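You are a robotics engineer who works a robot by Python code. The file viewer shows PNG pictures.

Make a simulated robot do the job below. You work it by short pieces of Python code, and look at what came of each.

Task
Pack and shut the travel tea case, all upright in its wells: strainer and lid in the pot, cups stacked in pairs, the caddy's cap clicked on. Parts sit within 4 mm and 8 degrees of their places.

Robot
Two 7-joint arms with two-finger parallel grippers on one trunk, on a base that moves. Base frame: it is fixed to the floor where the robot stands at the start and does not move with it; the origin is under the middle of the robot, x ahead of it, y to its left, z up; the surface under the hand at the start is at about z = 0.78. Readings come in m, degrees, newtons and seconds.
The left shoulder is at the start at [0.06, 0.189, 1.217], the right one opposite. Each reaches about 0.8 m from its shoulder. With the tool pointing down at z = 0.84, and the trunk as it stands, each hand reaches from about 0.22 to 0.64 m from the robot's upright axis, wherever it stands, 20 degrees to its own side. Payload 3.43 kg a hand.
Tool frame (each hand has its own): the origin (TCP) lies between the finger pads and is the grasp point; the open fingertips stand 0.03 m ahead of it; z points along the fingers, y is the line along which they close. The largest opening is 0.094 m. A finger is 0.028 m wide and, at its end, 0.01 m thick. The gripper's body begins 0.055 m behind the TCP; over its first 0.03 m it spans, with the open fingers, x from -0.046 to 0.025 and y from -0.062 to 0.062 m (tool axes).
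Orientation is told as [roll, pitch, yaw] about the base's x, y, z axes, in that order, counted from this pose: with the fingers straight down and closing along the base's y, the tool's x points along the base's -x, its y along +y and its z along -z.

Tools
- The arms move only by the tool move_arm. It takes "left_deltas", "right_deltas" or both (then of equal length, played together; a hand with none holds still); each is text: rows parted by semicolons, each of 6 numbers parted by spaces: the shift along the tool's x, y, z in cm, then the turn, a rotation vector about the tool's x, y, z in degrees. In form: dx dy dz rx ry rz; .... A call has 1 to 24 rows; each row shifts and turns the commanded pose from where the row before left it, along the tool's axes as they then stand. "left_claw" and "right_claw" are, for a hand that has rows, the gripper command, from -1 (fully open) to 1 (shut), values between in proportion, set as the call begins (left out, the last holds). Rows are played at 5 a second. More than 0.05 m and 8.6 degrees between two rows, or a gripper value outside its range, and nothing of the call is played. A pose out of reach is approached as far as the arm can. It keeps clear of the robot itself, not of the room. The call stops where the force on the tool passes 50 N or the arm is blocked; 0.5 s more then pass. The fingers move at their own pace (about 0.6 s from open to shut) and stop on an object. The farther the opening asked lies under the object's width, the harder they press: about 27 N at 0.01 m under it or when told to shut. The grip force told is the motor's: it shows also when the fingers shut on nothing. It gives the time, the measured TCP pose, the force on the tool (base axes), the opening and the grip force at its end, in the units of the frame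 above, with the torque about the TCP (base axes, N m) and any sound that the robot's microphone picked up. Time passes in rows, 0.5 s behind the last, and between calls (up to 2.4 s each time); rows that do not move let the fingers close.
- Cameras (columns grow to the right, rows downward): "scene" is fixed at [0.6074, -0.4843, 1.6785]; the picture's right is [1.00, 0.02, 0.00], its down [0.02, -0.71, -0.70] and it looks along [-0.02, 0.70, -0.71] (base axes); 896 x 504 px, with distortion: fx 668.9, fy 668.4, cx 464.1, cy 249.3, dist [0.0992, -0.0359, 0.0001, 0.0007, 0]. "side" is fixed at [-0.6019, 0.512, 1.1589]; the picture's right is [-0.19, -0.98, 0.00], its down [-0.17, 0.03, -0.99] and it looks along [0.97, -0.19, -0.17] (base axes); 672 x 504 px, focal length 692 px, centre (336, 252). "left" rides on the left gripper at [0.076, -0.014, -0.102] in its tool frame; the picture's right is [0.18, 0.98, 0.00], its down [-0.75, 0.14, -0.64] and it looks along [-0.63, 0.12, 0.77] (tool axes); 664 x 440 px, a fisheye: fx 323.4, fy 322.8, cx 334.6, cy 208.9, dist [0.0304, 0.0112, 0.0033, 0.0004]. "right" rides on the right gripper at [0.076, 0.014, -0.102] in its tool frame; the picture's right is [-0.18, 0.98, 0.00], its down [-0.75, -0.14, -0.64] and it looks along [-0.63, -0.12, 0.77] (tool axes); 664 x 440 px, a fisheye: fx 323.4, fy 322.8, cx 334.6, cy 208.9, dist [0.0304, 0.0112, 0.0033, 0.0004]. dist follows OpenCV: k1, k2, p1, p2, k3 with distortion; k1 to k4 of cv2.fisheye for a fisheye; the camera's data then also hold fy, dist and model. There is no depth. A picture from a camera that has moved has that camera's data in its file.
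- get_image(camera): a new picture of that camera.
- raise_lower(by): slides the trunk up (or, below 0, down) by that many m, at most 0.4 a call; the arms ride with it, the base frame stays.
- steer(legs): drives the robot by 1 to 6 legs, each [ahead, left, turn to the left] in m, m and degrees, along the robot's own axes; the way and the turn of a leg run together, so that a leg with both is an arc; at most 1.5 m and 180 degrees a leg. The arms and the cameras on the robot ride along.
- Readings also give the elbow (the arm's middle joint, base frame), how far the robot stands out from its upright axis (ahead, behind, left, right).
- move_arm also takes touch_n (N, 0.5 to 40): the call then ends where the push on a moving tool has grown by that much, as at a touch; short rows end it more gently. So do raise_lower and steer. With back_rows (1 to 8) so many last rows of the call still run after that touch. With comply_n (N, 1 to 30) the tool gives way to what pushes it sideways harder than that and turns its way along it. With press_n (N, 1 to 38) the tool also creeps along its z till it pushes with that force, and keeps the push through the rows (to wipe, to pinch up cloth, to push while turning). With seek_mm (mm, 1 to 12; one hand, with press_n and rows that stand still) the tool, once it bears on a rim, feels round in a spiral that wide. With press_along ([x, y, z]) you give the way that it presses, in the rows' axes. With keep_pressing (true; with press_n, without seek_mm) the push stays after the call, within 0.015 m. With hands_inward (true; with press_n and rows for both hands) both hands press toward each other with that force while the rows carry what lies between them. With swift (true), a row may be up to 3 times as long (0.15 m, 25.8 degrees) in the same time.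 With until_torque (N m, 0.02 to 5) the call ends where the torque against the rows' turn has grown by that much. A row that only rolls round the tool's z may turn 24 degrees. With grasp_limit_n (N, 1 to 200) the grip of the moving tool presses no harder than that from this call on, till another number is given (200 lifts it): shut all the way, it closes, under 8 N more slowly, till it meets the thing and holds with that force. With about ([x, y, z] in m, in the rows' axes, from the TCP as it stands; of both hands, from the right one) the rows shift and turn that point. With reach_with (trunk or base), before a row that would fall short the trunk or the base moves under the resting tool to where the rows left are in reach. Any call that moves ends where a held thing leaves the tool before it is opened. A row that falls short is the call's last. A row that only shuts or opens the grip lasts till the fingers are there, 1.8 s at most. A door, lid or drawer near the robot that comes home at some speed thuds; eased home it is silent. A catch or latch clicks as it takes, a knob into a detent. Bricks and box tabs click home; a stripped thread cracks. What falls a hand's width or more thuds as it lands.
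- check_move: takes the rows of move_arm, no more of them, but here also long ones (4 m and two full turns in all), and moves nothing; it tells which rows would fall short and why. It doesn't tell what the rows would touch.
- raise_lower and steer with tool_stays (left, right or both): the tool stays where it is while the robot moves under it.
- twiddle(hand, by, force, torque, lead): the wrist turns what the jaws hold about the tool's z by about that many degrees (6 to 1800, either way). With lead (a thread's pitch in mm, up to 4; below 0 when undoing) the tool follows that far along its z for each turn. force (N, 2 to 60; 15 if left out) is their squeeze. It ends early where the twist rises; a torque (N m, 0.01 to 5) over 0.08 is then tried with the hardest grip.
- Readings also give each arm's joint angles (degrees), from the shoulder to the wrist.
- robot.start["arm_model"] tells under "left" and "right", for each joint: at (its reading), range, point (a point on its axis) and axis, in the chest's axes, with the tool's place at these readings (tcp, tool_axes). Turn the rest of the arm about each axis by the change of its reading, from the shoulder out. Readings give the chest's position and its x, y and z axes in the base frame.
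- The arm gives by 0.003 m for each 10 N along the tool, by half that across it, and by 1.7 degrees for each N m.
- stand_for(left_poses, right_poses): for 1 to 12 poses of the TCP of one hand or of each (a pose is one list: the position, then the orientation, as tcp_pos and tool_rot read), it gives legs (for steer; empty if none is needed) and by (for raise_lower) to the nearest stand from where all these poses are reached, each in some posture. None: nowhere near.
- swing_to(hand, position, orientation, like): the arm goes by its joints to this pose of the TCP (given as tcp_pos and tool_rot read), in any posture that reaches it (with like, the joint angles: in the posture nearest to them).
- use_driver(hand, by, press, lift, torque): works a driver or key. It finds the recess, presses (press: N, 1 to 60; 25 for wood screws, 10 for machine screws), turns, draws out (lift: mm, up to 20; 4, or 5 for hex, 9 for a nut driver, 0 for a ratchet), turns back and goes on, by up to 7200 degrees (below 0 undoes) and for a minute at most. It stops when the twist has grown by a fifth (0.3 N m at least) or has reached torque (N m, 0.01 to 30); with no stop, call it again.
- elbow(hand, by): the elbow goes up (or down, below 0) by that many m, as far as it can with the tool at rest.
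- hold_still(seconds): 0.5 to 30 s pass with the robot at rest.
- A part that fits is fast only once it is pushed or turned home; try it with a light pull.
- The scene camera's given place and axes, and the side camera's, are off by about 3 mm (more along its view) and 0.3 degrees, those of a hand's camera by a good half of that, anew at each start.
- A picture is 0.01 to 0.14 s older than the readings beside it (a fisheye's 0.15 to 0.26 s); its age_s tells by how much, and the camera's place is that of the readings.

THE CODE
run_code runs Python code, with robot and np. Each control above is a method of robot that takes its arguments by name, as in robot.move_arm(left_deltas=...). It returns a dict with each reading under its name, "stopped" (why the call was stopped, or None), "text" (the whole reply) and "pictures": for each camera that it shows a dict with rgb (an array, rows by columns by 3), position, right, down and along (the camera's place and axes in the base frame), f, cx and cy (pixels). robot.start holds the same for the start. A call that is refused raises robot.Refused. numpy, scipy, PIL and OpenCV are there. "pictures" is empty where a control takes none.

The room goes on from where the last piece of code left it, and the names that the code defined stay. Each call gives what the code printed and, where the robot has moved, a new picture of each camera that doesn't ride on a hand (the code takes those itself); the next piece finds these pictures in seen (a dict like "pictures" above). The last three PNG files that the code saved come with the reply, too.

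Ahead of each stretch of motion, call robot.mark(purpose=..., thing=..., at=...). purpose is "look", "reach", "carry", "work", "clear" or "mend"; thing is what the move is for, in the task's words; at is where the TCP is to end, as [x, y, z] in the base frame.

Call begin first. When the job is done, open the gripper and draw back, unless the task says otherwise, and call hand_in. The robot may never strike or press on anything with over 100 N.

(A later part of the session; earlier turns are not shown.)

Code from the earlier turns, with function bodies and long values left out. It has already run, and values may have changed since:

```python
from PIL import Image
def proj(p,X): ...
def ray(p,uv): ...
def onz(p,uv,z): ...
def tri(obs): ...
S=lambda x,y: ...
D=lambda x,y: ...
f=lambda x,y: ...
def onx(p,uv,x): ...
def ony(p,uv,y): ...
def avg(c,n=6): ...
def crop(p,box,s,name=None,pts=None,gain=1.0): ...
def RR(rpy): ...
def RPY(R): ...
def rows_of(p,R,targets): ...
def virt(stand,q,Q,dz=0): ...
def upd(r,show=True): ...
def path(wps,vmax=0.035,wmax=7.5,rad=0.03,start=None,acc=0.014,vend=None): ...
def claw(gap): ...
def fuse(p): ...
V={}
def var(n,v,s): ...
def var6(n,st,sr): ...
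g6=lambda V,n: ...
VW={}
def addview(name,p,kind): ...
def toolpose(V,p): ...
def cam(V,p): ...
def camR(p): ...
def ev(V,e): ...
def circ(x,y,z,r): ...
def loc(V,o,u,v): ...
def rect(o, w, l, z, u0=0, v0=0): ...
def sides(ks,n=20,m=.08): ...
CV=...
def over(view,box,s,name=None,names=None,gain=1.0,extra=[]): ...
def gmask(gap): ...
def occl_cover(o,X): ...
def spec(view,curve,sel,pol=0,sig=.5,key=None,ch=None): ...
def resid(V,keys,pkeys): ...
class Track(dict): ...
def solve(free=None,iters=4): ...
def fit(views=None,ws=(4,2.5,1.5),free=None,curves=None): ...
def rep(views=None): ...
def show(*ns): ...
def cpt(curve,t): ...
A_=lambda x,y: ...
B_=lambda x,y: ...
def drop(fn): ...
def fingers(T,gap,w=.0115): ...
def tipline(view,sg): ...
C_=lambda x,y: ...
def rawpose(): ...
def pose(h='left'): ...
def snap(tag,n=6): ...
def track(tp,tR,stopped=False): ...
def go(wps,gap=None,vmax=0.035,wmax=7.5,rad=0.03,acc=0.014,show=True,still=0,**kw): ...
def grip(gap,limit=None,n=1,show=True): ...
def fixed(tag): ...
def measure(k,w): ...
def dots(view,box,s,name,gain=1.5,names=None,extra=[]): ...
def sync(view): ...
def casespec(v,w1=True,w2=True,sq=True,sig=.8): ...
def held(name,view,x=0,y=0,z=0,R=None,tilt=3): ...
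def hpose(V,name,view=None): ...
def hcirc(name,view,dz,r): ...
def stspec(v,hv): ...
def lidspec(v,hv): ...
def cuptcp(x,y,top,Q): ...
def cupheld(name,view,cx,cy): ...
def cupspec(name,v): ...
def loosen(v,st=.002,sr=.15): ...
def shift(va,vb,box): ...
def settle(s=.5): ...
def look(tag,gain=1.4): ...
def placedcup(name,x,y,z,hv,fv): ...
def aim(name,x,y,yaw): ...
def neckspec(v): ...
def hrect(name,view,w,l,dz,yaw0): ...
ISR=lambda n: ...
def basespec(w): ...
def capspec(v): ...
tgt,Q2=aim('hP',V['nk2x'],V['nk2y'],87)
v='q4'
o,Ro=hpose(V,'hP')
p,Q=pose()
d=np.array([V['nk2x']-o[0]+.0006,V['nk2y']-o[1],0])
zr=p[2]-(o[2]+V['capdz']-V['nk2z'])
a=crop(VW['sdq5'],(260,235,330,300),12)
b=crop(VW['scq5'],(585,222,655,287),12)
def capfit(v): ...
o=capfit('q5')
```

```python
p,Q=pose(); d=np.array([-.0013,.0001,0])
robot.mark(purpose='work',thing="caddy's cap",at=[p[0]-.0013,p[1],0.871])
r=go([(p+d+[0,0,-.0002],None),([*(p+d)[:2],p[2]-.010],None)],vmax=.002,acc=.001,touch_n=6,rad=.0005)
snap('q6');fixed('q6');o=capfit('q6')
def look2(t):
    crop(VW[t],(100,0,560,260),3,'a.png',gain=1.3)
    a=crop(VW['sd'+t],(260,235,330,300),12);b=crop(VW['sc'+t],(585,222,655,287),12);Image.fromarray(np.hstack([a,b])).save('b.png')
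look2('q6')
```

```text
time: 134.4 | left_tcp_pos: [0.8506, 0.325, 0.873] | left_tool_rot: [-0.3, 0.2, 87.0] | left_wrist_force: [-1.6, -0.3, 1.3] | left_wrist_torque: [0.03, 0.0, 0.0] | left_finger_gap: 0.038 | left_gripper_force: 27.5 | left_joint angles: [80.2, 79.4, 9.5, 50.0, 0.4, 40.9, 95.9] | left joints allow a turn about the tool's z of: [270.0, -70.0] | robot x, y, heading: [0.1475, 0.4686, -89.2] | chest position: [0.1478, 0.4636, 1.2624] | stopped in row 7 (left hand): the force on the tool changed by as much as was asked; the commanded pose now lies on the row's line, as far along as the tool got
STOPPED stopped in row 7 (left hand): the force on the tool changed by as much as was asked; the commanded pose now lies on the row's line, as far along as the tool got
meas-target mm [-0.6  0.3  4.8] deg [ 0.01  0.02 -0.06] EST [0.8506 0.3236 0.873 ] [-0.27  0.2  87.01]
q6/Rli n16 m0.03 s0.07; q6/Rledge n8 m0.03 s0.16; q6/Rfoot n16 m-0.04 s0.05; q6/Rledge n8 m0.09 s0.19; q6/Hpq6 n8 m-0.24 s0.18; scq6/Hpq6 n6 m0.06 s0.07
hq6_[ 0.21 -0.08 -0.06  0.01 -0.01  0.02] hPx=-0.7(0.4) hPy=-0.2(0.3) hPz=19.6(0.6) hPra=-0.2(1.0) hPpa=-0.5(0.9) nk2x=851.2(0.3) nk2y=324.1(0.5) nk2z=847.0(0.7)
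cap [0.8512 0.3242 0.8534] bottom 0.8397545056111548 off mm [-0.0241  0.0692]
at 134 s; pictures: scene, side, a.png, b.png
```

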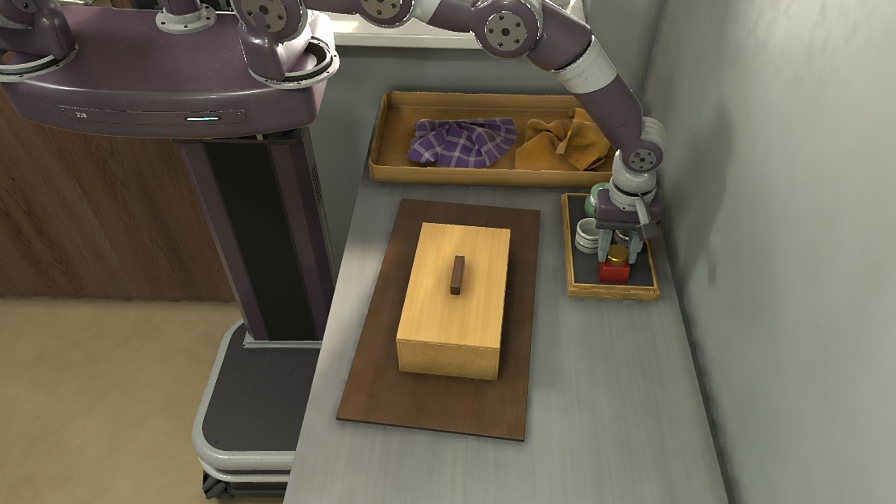

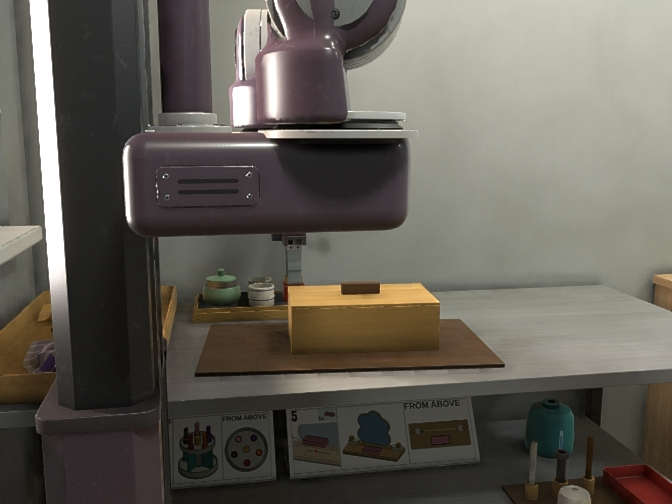

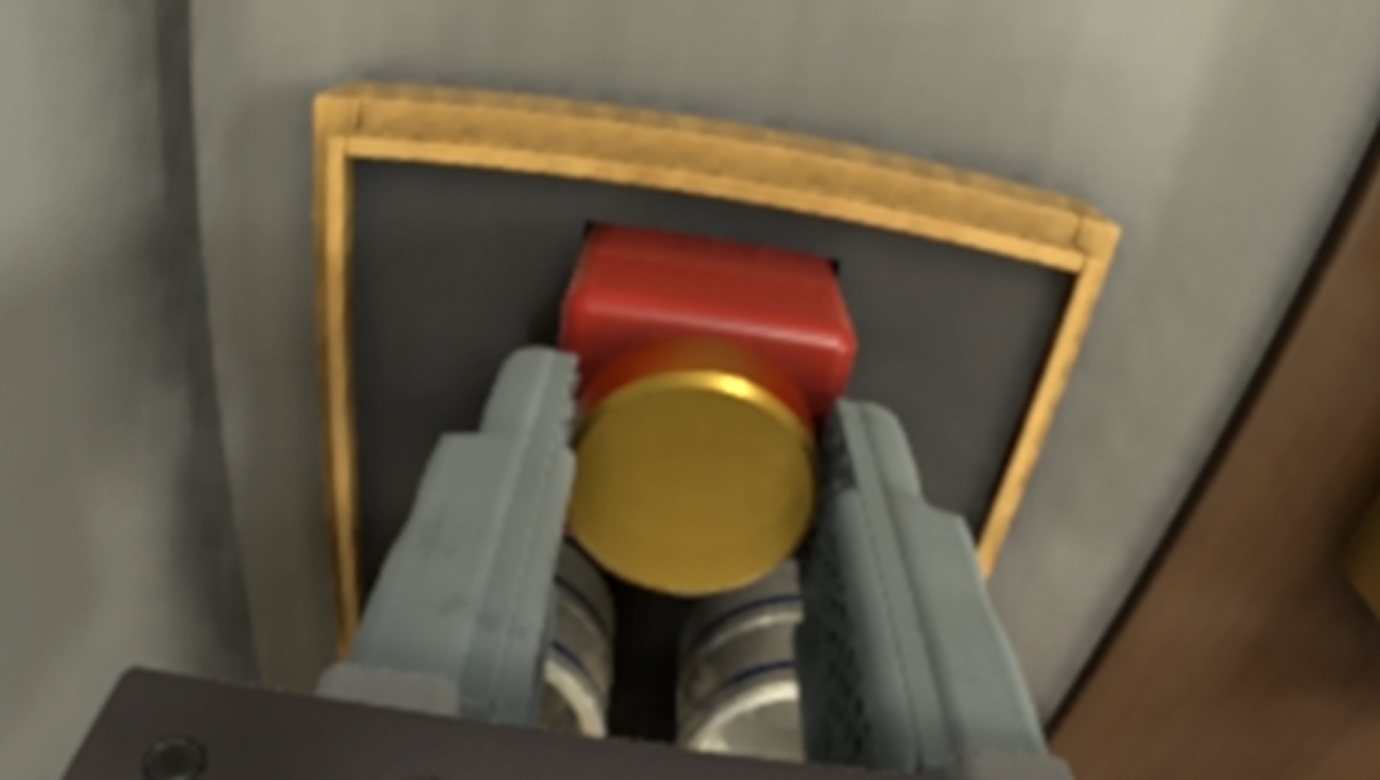

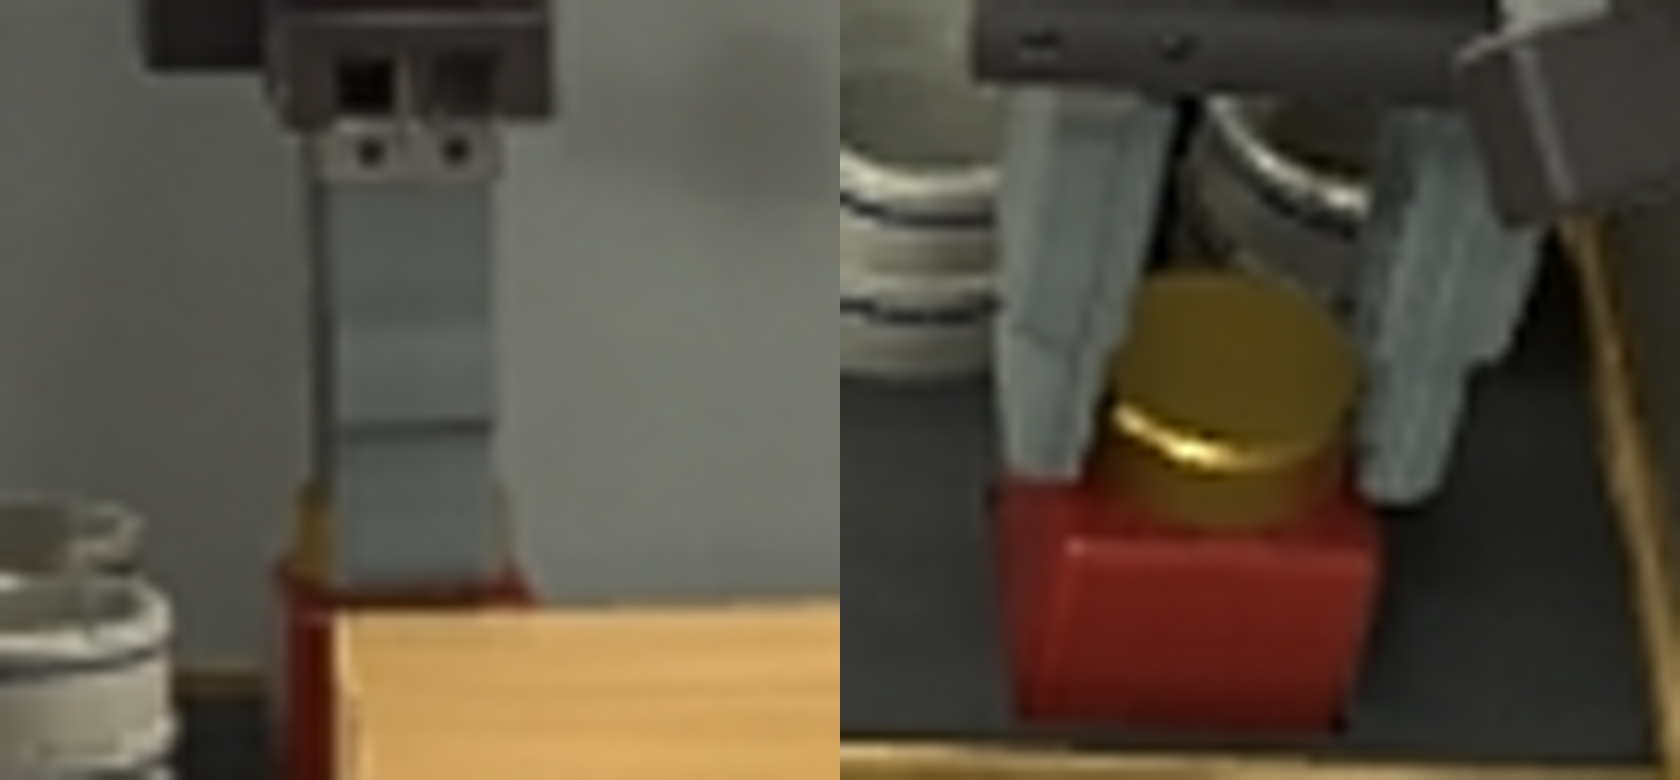

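```python
p,Q=pose()
r=upd(robot.move_arm(left_deltas='; '.join(['0 0 0 0 0 0']*6),press_n=20)); print(r['stopped'])
track(p-[0,0,.002],Q,stopped=True)
snap('q7');fixed('q7');look2('q7')
```

```text
time: 135.8 | left_tcp_pos: [0.8507, 0.3239, 0.8697] | left_tool_rot: [-0.4, 0.3, 87.1] | left_wrist_force: [-2.3, -3.6, 19.1] | left_mean force: [-1.89, -1.19, 14.17] | left_wrist_torque: [-0.02, 0.14, 0.06] | left_finger_gap: 0.038 | left_gripper_force: 26.8 | left_joint angles: [80.2, 80.9, 9.0, 48.4, 0.5, 41.3, 95.8] | left joints allow a turn about the tool's z of: [270.0, -70.0] | robot x, y, heading: [0.1475, 0.4686, -89.2] | chest position: [0.1454, 0.4646, 1.2631] | heard: snap
None
meas-target mm [ 0.4 -0.1 -1.5] deg [-0.12 -0.16  0.03] EST [0.8511 0.3235 0.8694] [-0.4   0.27 87.05]
at 136 s; pictures: scene, side, a.png, b.png
```

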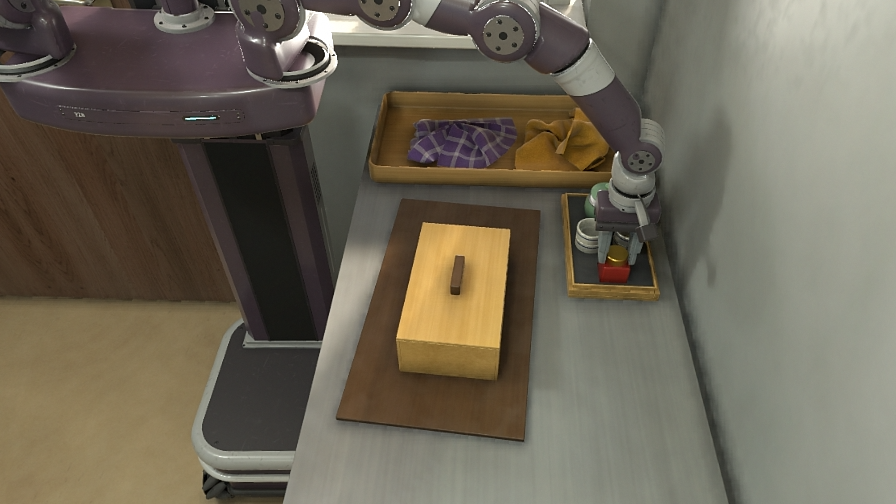

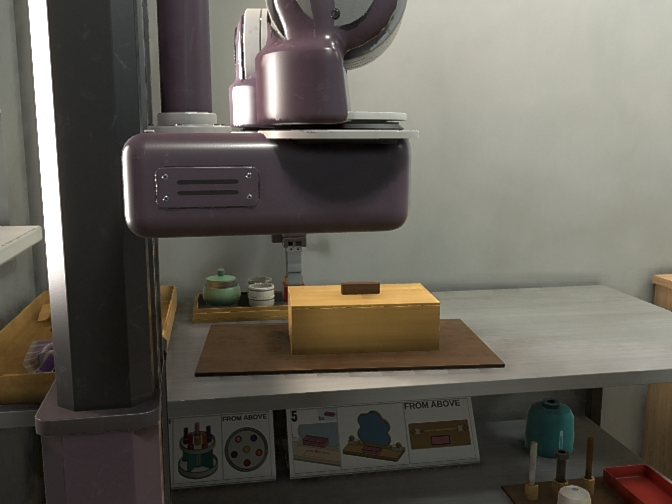

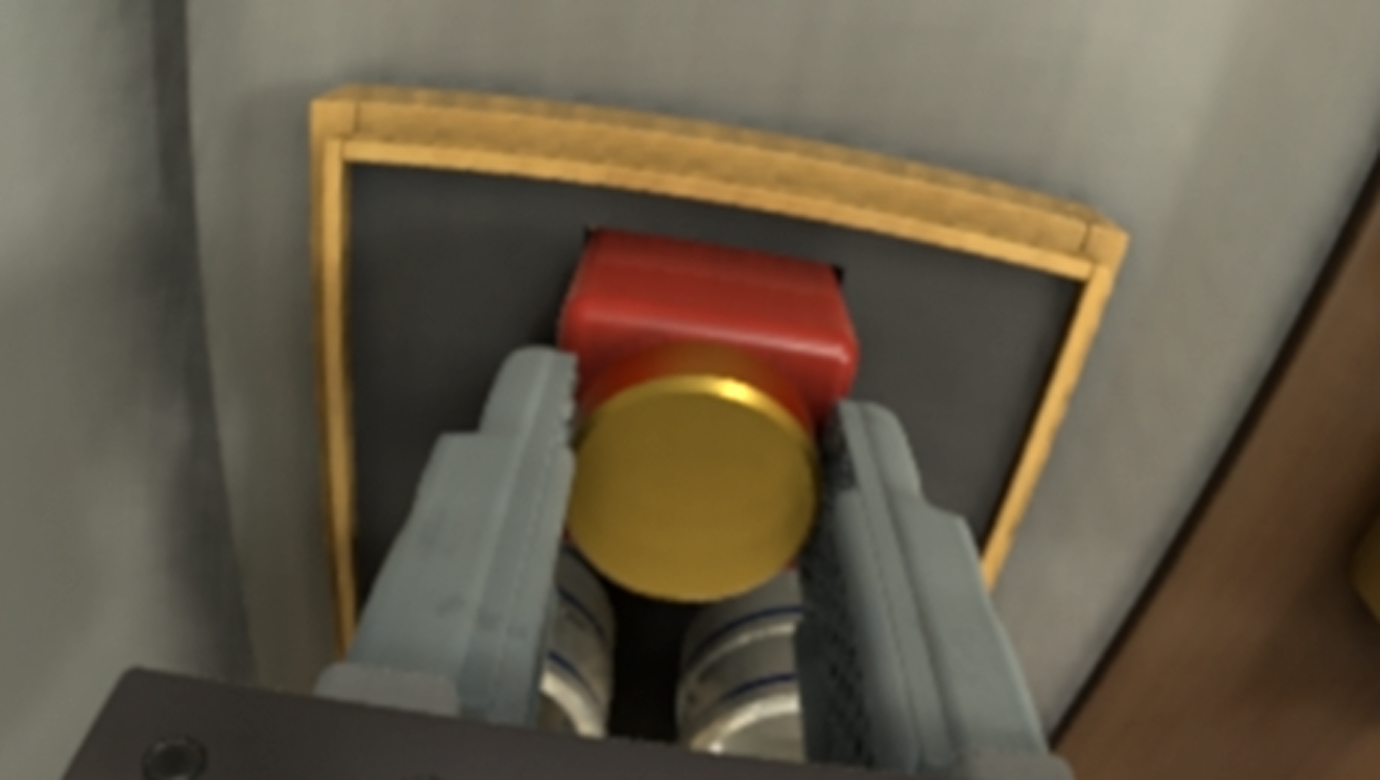

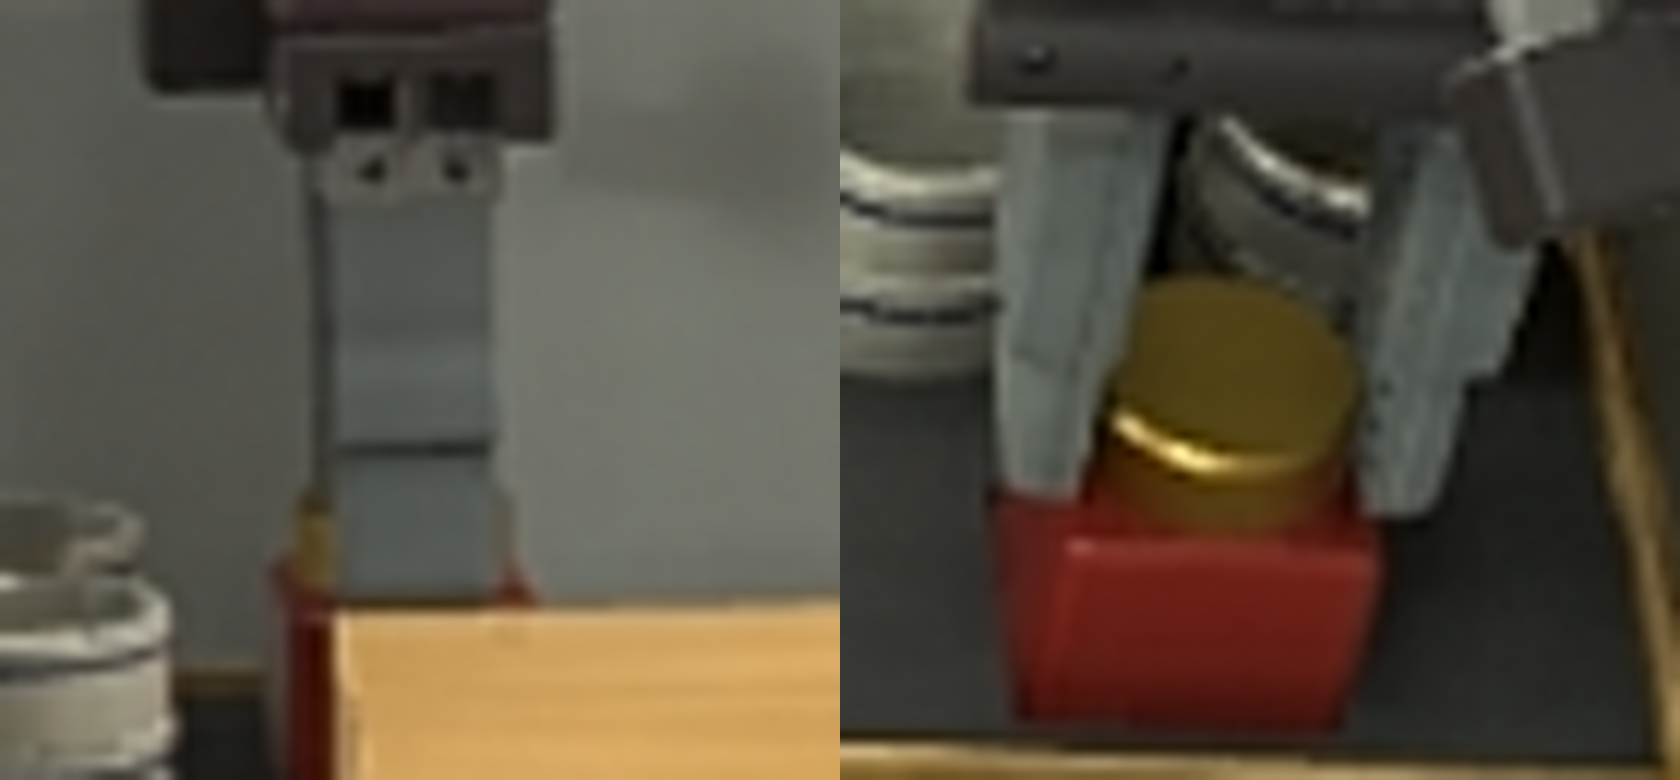

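```python
p,Q=pose()
robot.mark(purpose='work',thing="caddy's cap",at=[p[0],p[1],p[2]+.008])
r=go([(p+[0,0,.008],None)],vmax=.003,acc=.002,still=2)
snap('q8');fixed('q8');look2('q8')
print('caddy in hand picture',shift('q7','q8',(300,105,380,125)),'case in hand picture',shift('q7','q8',(200,20,300,70)))
```

```text
time: 137.1 | left_tcp_pos: [0.8509, 0.3238, 0.8698] | left_tool_rot: [-0.3, 0.3, 87.1] | left_wrist_force: [-1.2, 0.2, 2.9] | left_mean force: [-0.8, -0.2, 2.57] | left_wrist_torque: [-0.01, 0.04, 0.04] | left_finger_gap: 0.038 | left_gripper_force: 26.6 | left_joint angles: [80.2, 80.1, 9.4, 49.2, 0.4, 40.9, 95.9] | left joints allow a turn about the tool's z of: [270.0, -70.0] | robot x, y, heading: [0.1476, 0.4686, -89.2] | chest position: [0.1478, 0.4636, 1.262]
meas-target mm [ 0.4 -0.2 -7.9] deg [ 0.02  0.09 -0.02] EST [0.8512 0.3235 0.8696] [-0.36  0.27 87.05]
caddy in hand picture (0.996, array([-0.3964, -0.0229], dtype=float32)) case in hand picture (0.996, array([-0.251 ,  0.0132], dtype=float32))
at 137 s; pictures: scene, side, a.png, b.png
```

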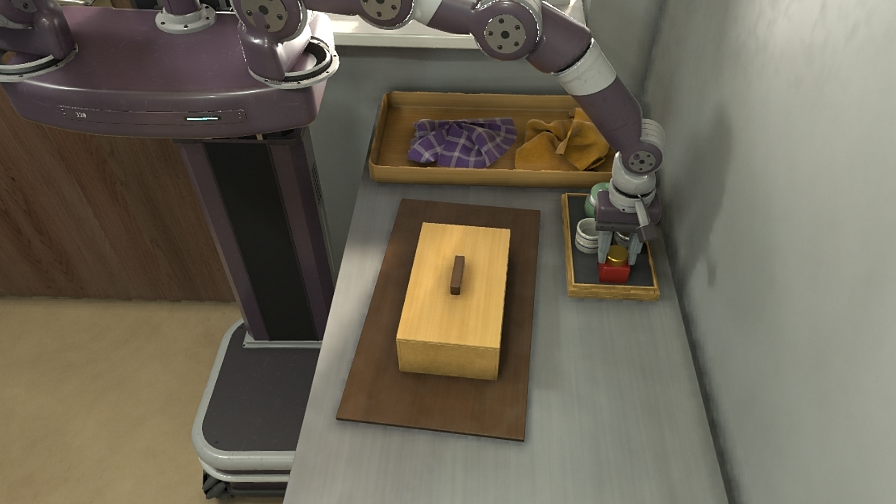

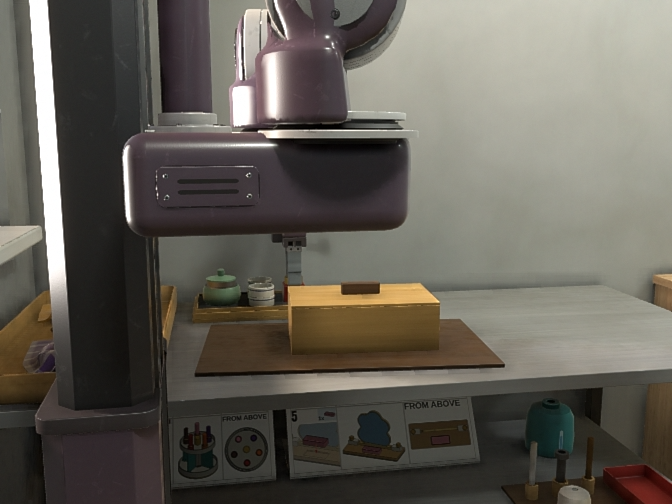

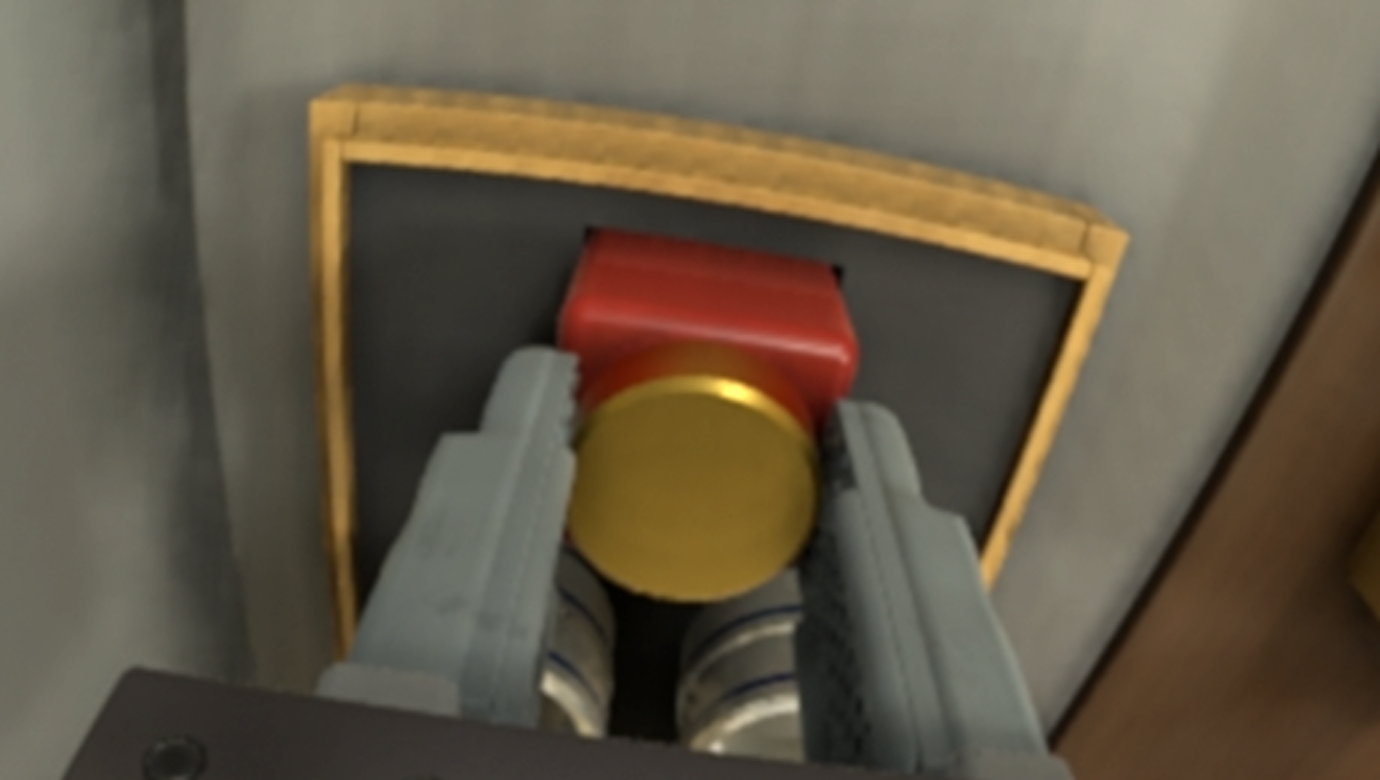

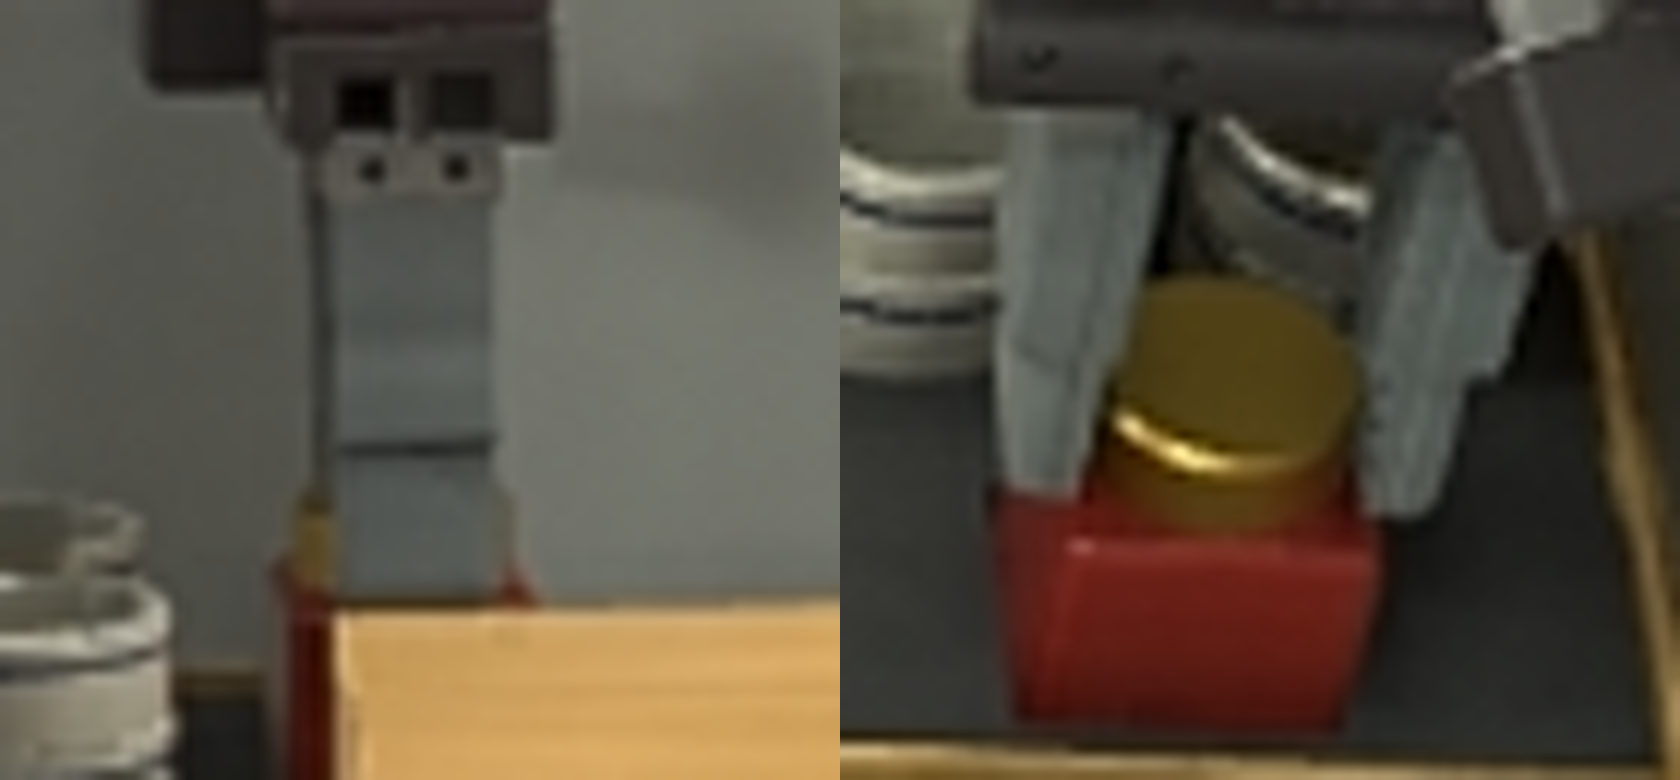

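```python
p,Q=pose()
r=go([(p+[0,0,.007],None)],vmax=.003,acc=.002,still=2)
snap('q9');fixed('q9');look2('q9')
print('caddy in hand picture',shift('q8','q9',(300,105,380,125)),'case in hand picture',shift('q8','q9',(200,20,300,70)),'caddy in scene',shift('scq8','scq9',(603,264,628,274)))
```

```text
time: 138.4 | left_tcp_pos: [0.8515, 0.3247, 0.8765] | left_tool_rot: [-0.3, 0.3, 87.1] | left_wrist_force: [-0.8, -0.4, -0.9] | left_mean force: [0.17, -0.25, -0.74] | left_wrist_torque: [0.02, 0.03, 0.01] | left_finger_gap: 0.038 | left_gripper_force: 26.3 | left_joint angles: [80.2, 78.6, 9.9, 50.6, 0.4, 40.7, 95.9] | left joints allow a turn about the tool's z of: [270.0, -70.0] | robot x, y, heading: [0.1475, 0.4686, -89.2] | chest position: [0.1488, 0.4629, 1.263]
meas-target mm [-0.3  0.2 -1. ] deg [0.02 0.12 0.04] EST [0.8511 0.3235 0.8761] [-0.32  0.26 87.06]
Traceback (most recent call last):
  File "code62", line 5, in <module>
    print('caddy in hand picture',shift('q8','q9',(300,105,380,125)),'case in hand picture',shift('q8','q9',(200,20,300,70)),'caddy in scene',shift('scq8','scq9',(603,264,628,274)))
                                                                                                                                              ~~~~~^^^^^^^^^^^^^^^^^^^^^^^^^^^^^^^^^
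  File "code34", line 6, in shift
    cc,M=cv2.findTransformECC(a,b,np.eye(2,3,dtype=np.float32),cv2.MOTION_TRANSLATION,(3,100,1e-6),None,1); return round(cc,3),M[:,2]
         ~~~~~~~~~~~~~~~~~~~~^^^^^^^^^^^^^^^^^^^^^^^^^^^^^^^^^^^^^^^^^^^^^^^^^^^^^^^^^^^^^^^^^^^^^^^^^^^^^
cv2.error: OpenCV(4.12.0) /io/opencv/modules/video/src/ecc.cpp:589: error: (-7:Iterations do not converge) The algorithm stopped before its convergence. The correlation is going to be minimized. Images may be uncorrelated or non-overlapped in function 'findTransformECC'
at 138 s; pictures: scene, side, a.png, b.png
```

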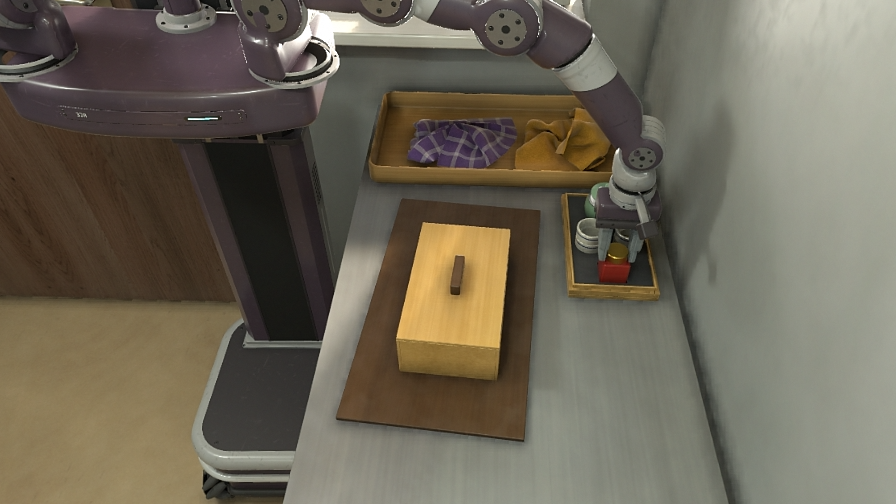

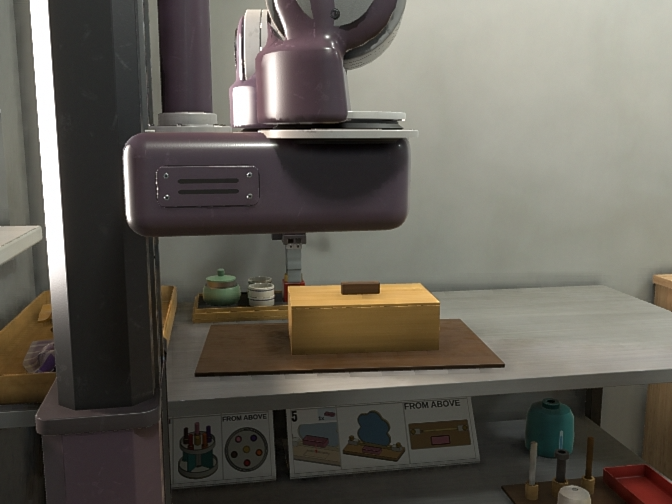

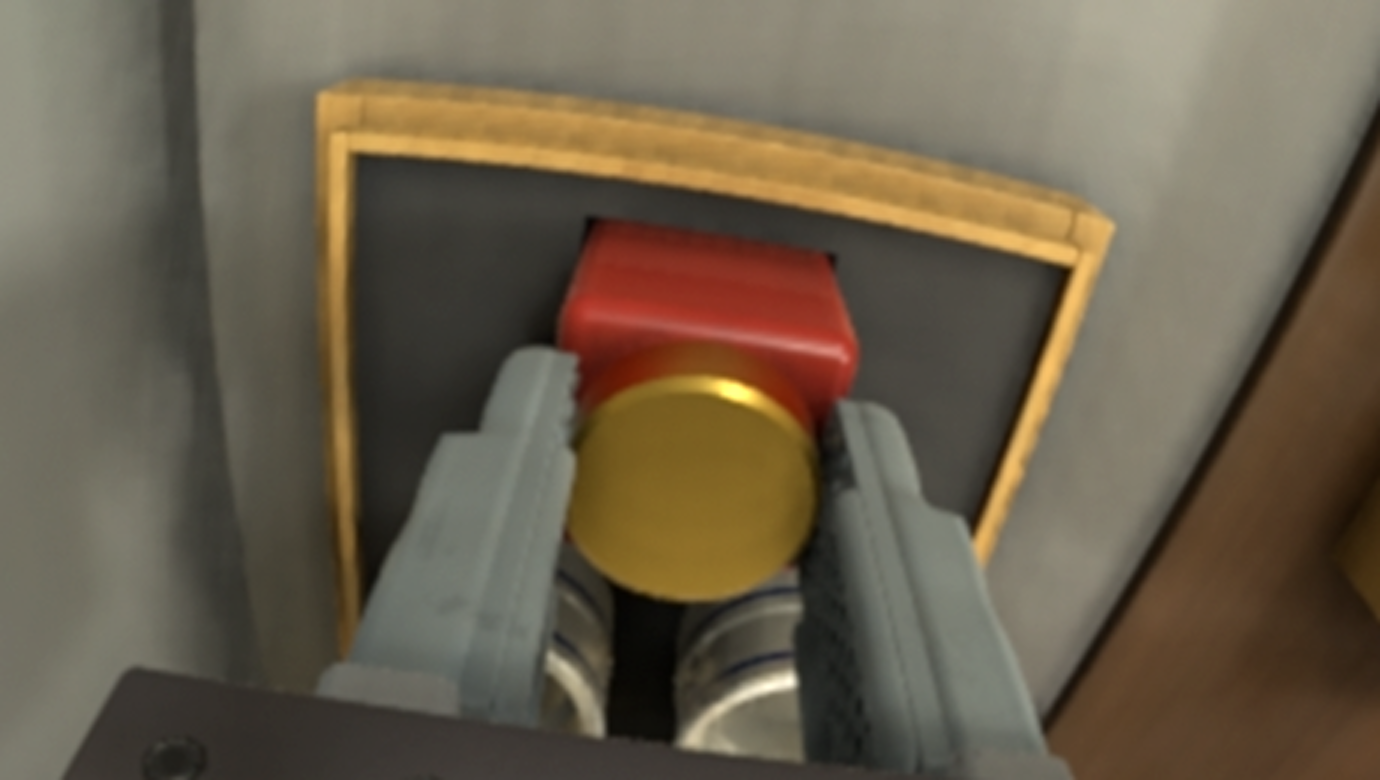

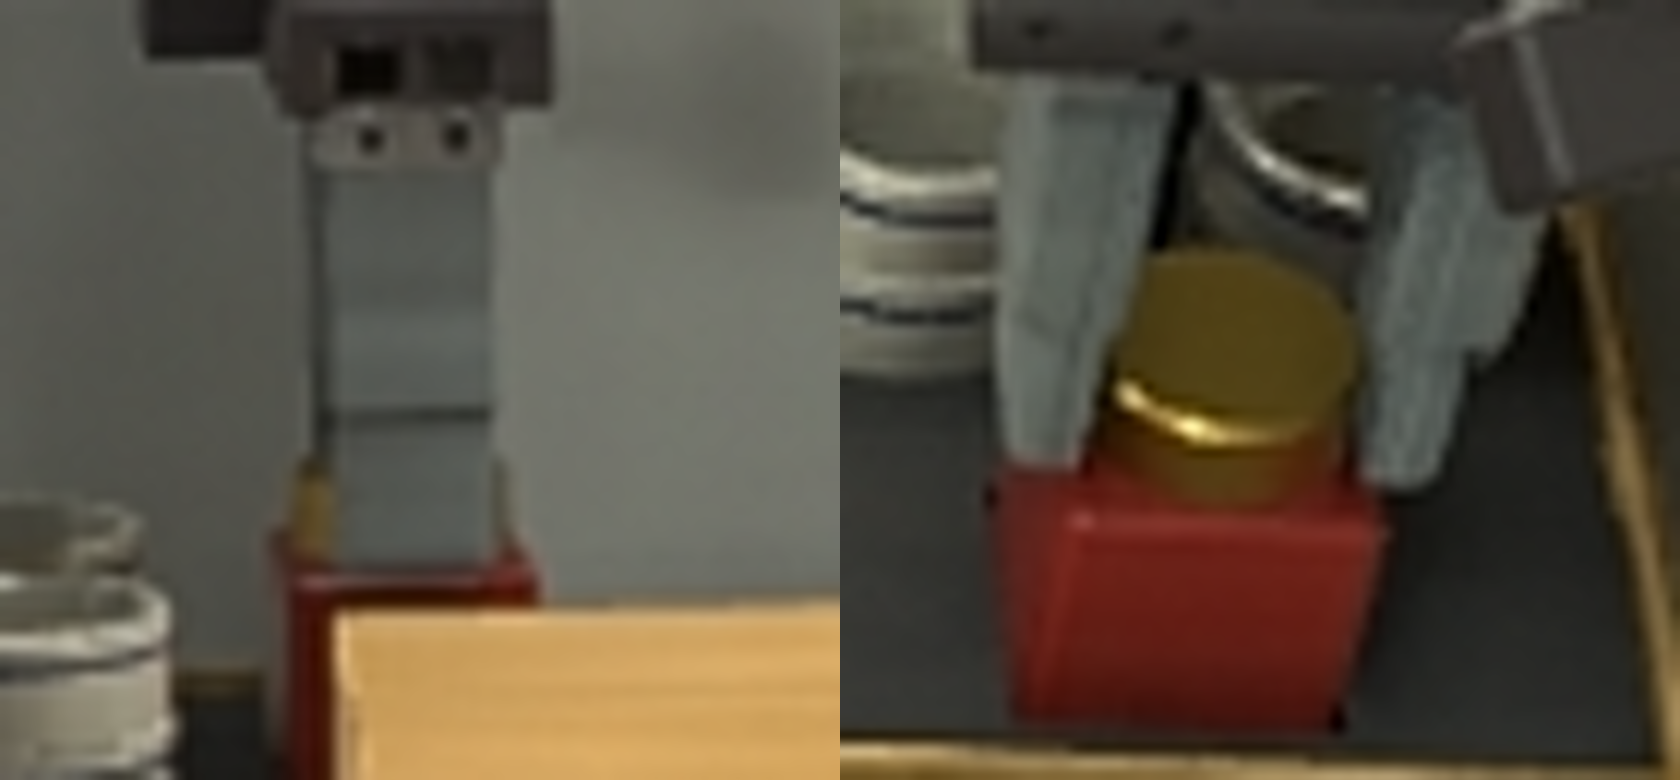

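```python
p,Q=pose()
robot.mark(purpose='carry',thing='caddy',at=[p[0],p[1],0.870])
r=go([(p-[0,0,.009],None)],vmax=.003,acc=.002,touch_n=3)
assert pose()[0][2]<0.8725
p,Q=pose()
robot.mark(purpose='clear',thing="caddy's cap",at=[p[0],p[1],0.93])
grip(0.052)
QV=RR([0,0,90+np.degrees(V['cva'])]); g=np.array([V['cvx']+.001,V['cvy'],0.937])
robot.mark(purpose='reach',thing="case's cover",at=[V['cvx'],V['cvy'],0.905])
go([([p[0],p[1],0.93],None),([0.64,0.255,0.965],RR([0,0,85.2])),(g,QV)],rad=.035,vmax=.035,still=2)
snap('v1');fixed('v1')
over('v1',(0,0,664,300),2.4,'a.png',gain=1.0,names=['Rcvh','cover','Rledge'])
a=crop(VW['sdv1'],(185,240,325,340),7);b=over('scv1',(555,175,670,305),7,names=['Rledge','Rfoot']);Image.fromarray(a).save('b.png');Image.fromarray(b).save('c.png')
```

```text
time: 140.0 | left_tcp_pos: [0.8504, 0.3251, 0.8699] | left_tool_rot: [-0.3, 0.3, 87.1] | left_wrist_force: [-0.7, -0.4, 0.9] | left_wrist_torque: [-0.01, -0.07, 0.02] | left_finger_gap: 0.038 | left_gripper_force: 26.1 | left_joint angles: [80.3, 79.8, 9.7, 49.6, 0.4, 40.6, 95.8] | left joints allow a turn about the tool's z of: [270.0, -70.0] | robot x, y, heading: [0.1475, 0.4686, -89.2] | chest position: [0.1485, 0.4629, 1.263] | stopped in row 5 (left hand): the force on the tool changed by as much as was asked; the commanded pose now lies on the row's line, as far along as the tool got
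STOPPED stopped in row 5 (left hand): the force on the tool changed by as much as was asked; the commanded pose now lies on the row's line, as far along as the tool got
meas-target mm [-0.9  1.2  2.8] deg [0.03 0.04 0.03] EST [0.8507 0.324  0.8699] [-0.29  0.24 87.08]
time: 140.5 | left_tcp_pos: [0.8503, 0.3253, 0.8695] | left_tool_rot: [-0.3, 0.3, 87.1] | left_wrist_force: [1.3, 0.1, -0.1] | left_mean force: [-0.07, 0.16, 0.48] | left_wrist_torque: [0.01, -0.01, -0.01] | left_finger_gap: 0.0519 | left_gripper_force: 0.1 | left_joint angles: [80.3, 79.8, 9.7, 49.6, 0.3, 40.7, 95.8] | left joints allow a turn about the tool's z of: [270.0, -70.0] | robot x, y, heading: [0.1475, 0.4686, -89.2] | chest position: [0.1487, 0.463, 1.263]
meas-target mm [-0.7  0.8 -0.4] deg [0.04 0.04 0.01] EST [0.8505 0.3243 0.8697] [-0.27  0.23 87.08]
time: 143.6 | left_tcp_pos: [0.5832, 0.2394, 0.9369] | left_tool_rot: [0.3, -0.2, 85.2] | left_wrist_force: [-0.9, 0.8, -0.9] | left_mean force: [0.01, 0.05, -0.12] | left_wrist_torque: [0.01, 0.02, -0.02] | left_finger_gap: 0.0519 | left_gripper_force: 0.1 | left_joint angles: [55.1, 34.2, 37.8, 105.2, 0.8, 3.2, 118.6] | left joints allow a turn about the tool's z of: [360.0, -210.0] | robot x, y, heading: [0.1475, 0.4686, -89.2] | chest position: [0.1481, 0.4623, 1.2634]
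meas-target mm [ 0.1  0.6 -0.7] deg [0.25 0.28 0.32] EST [0.5831 0.239  0.9366] [ 0.29 -0.22 85.21]
at 144 s; pictures: scene, side, a.png, b.png, c.png
```

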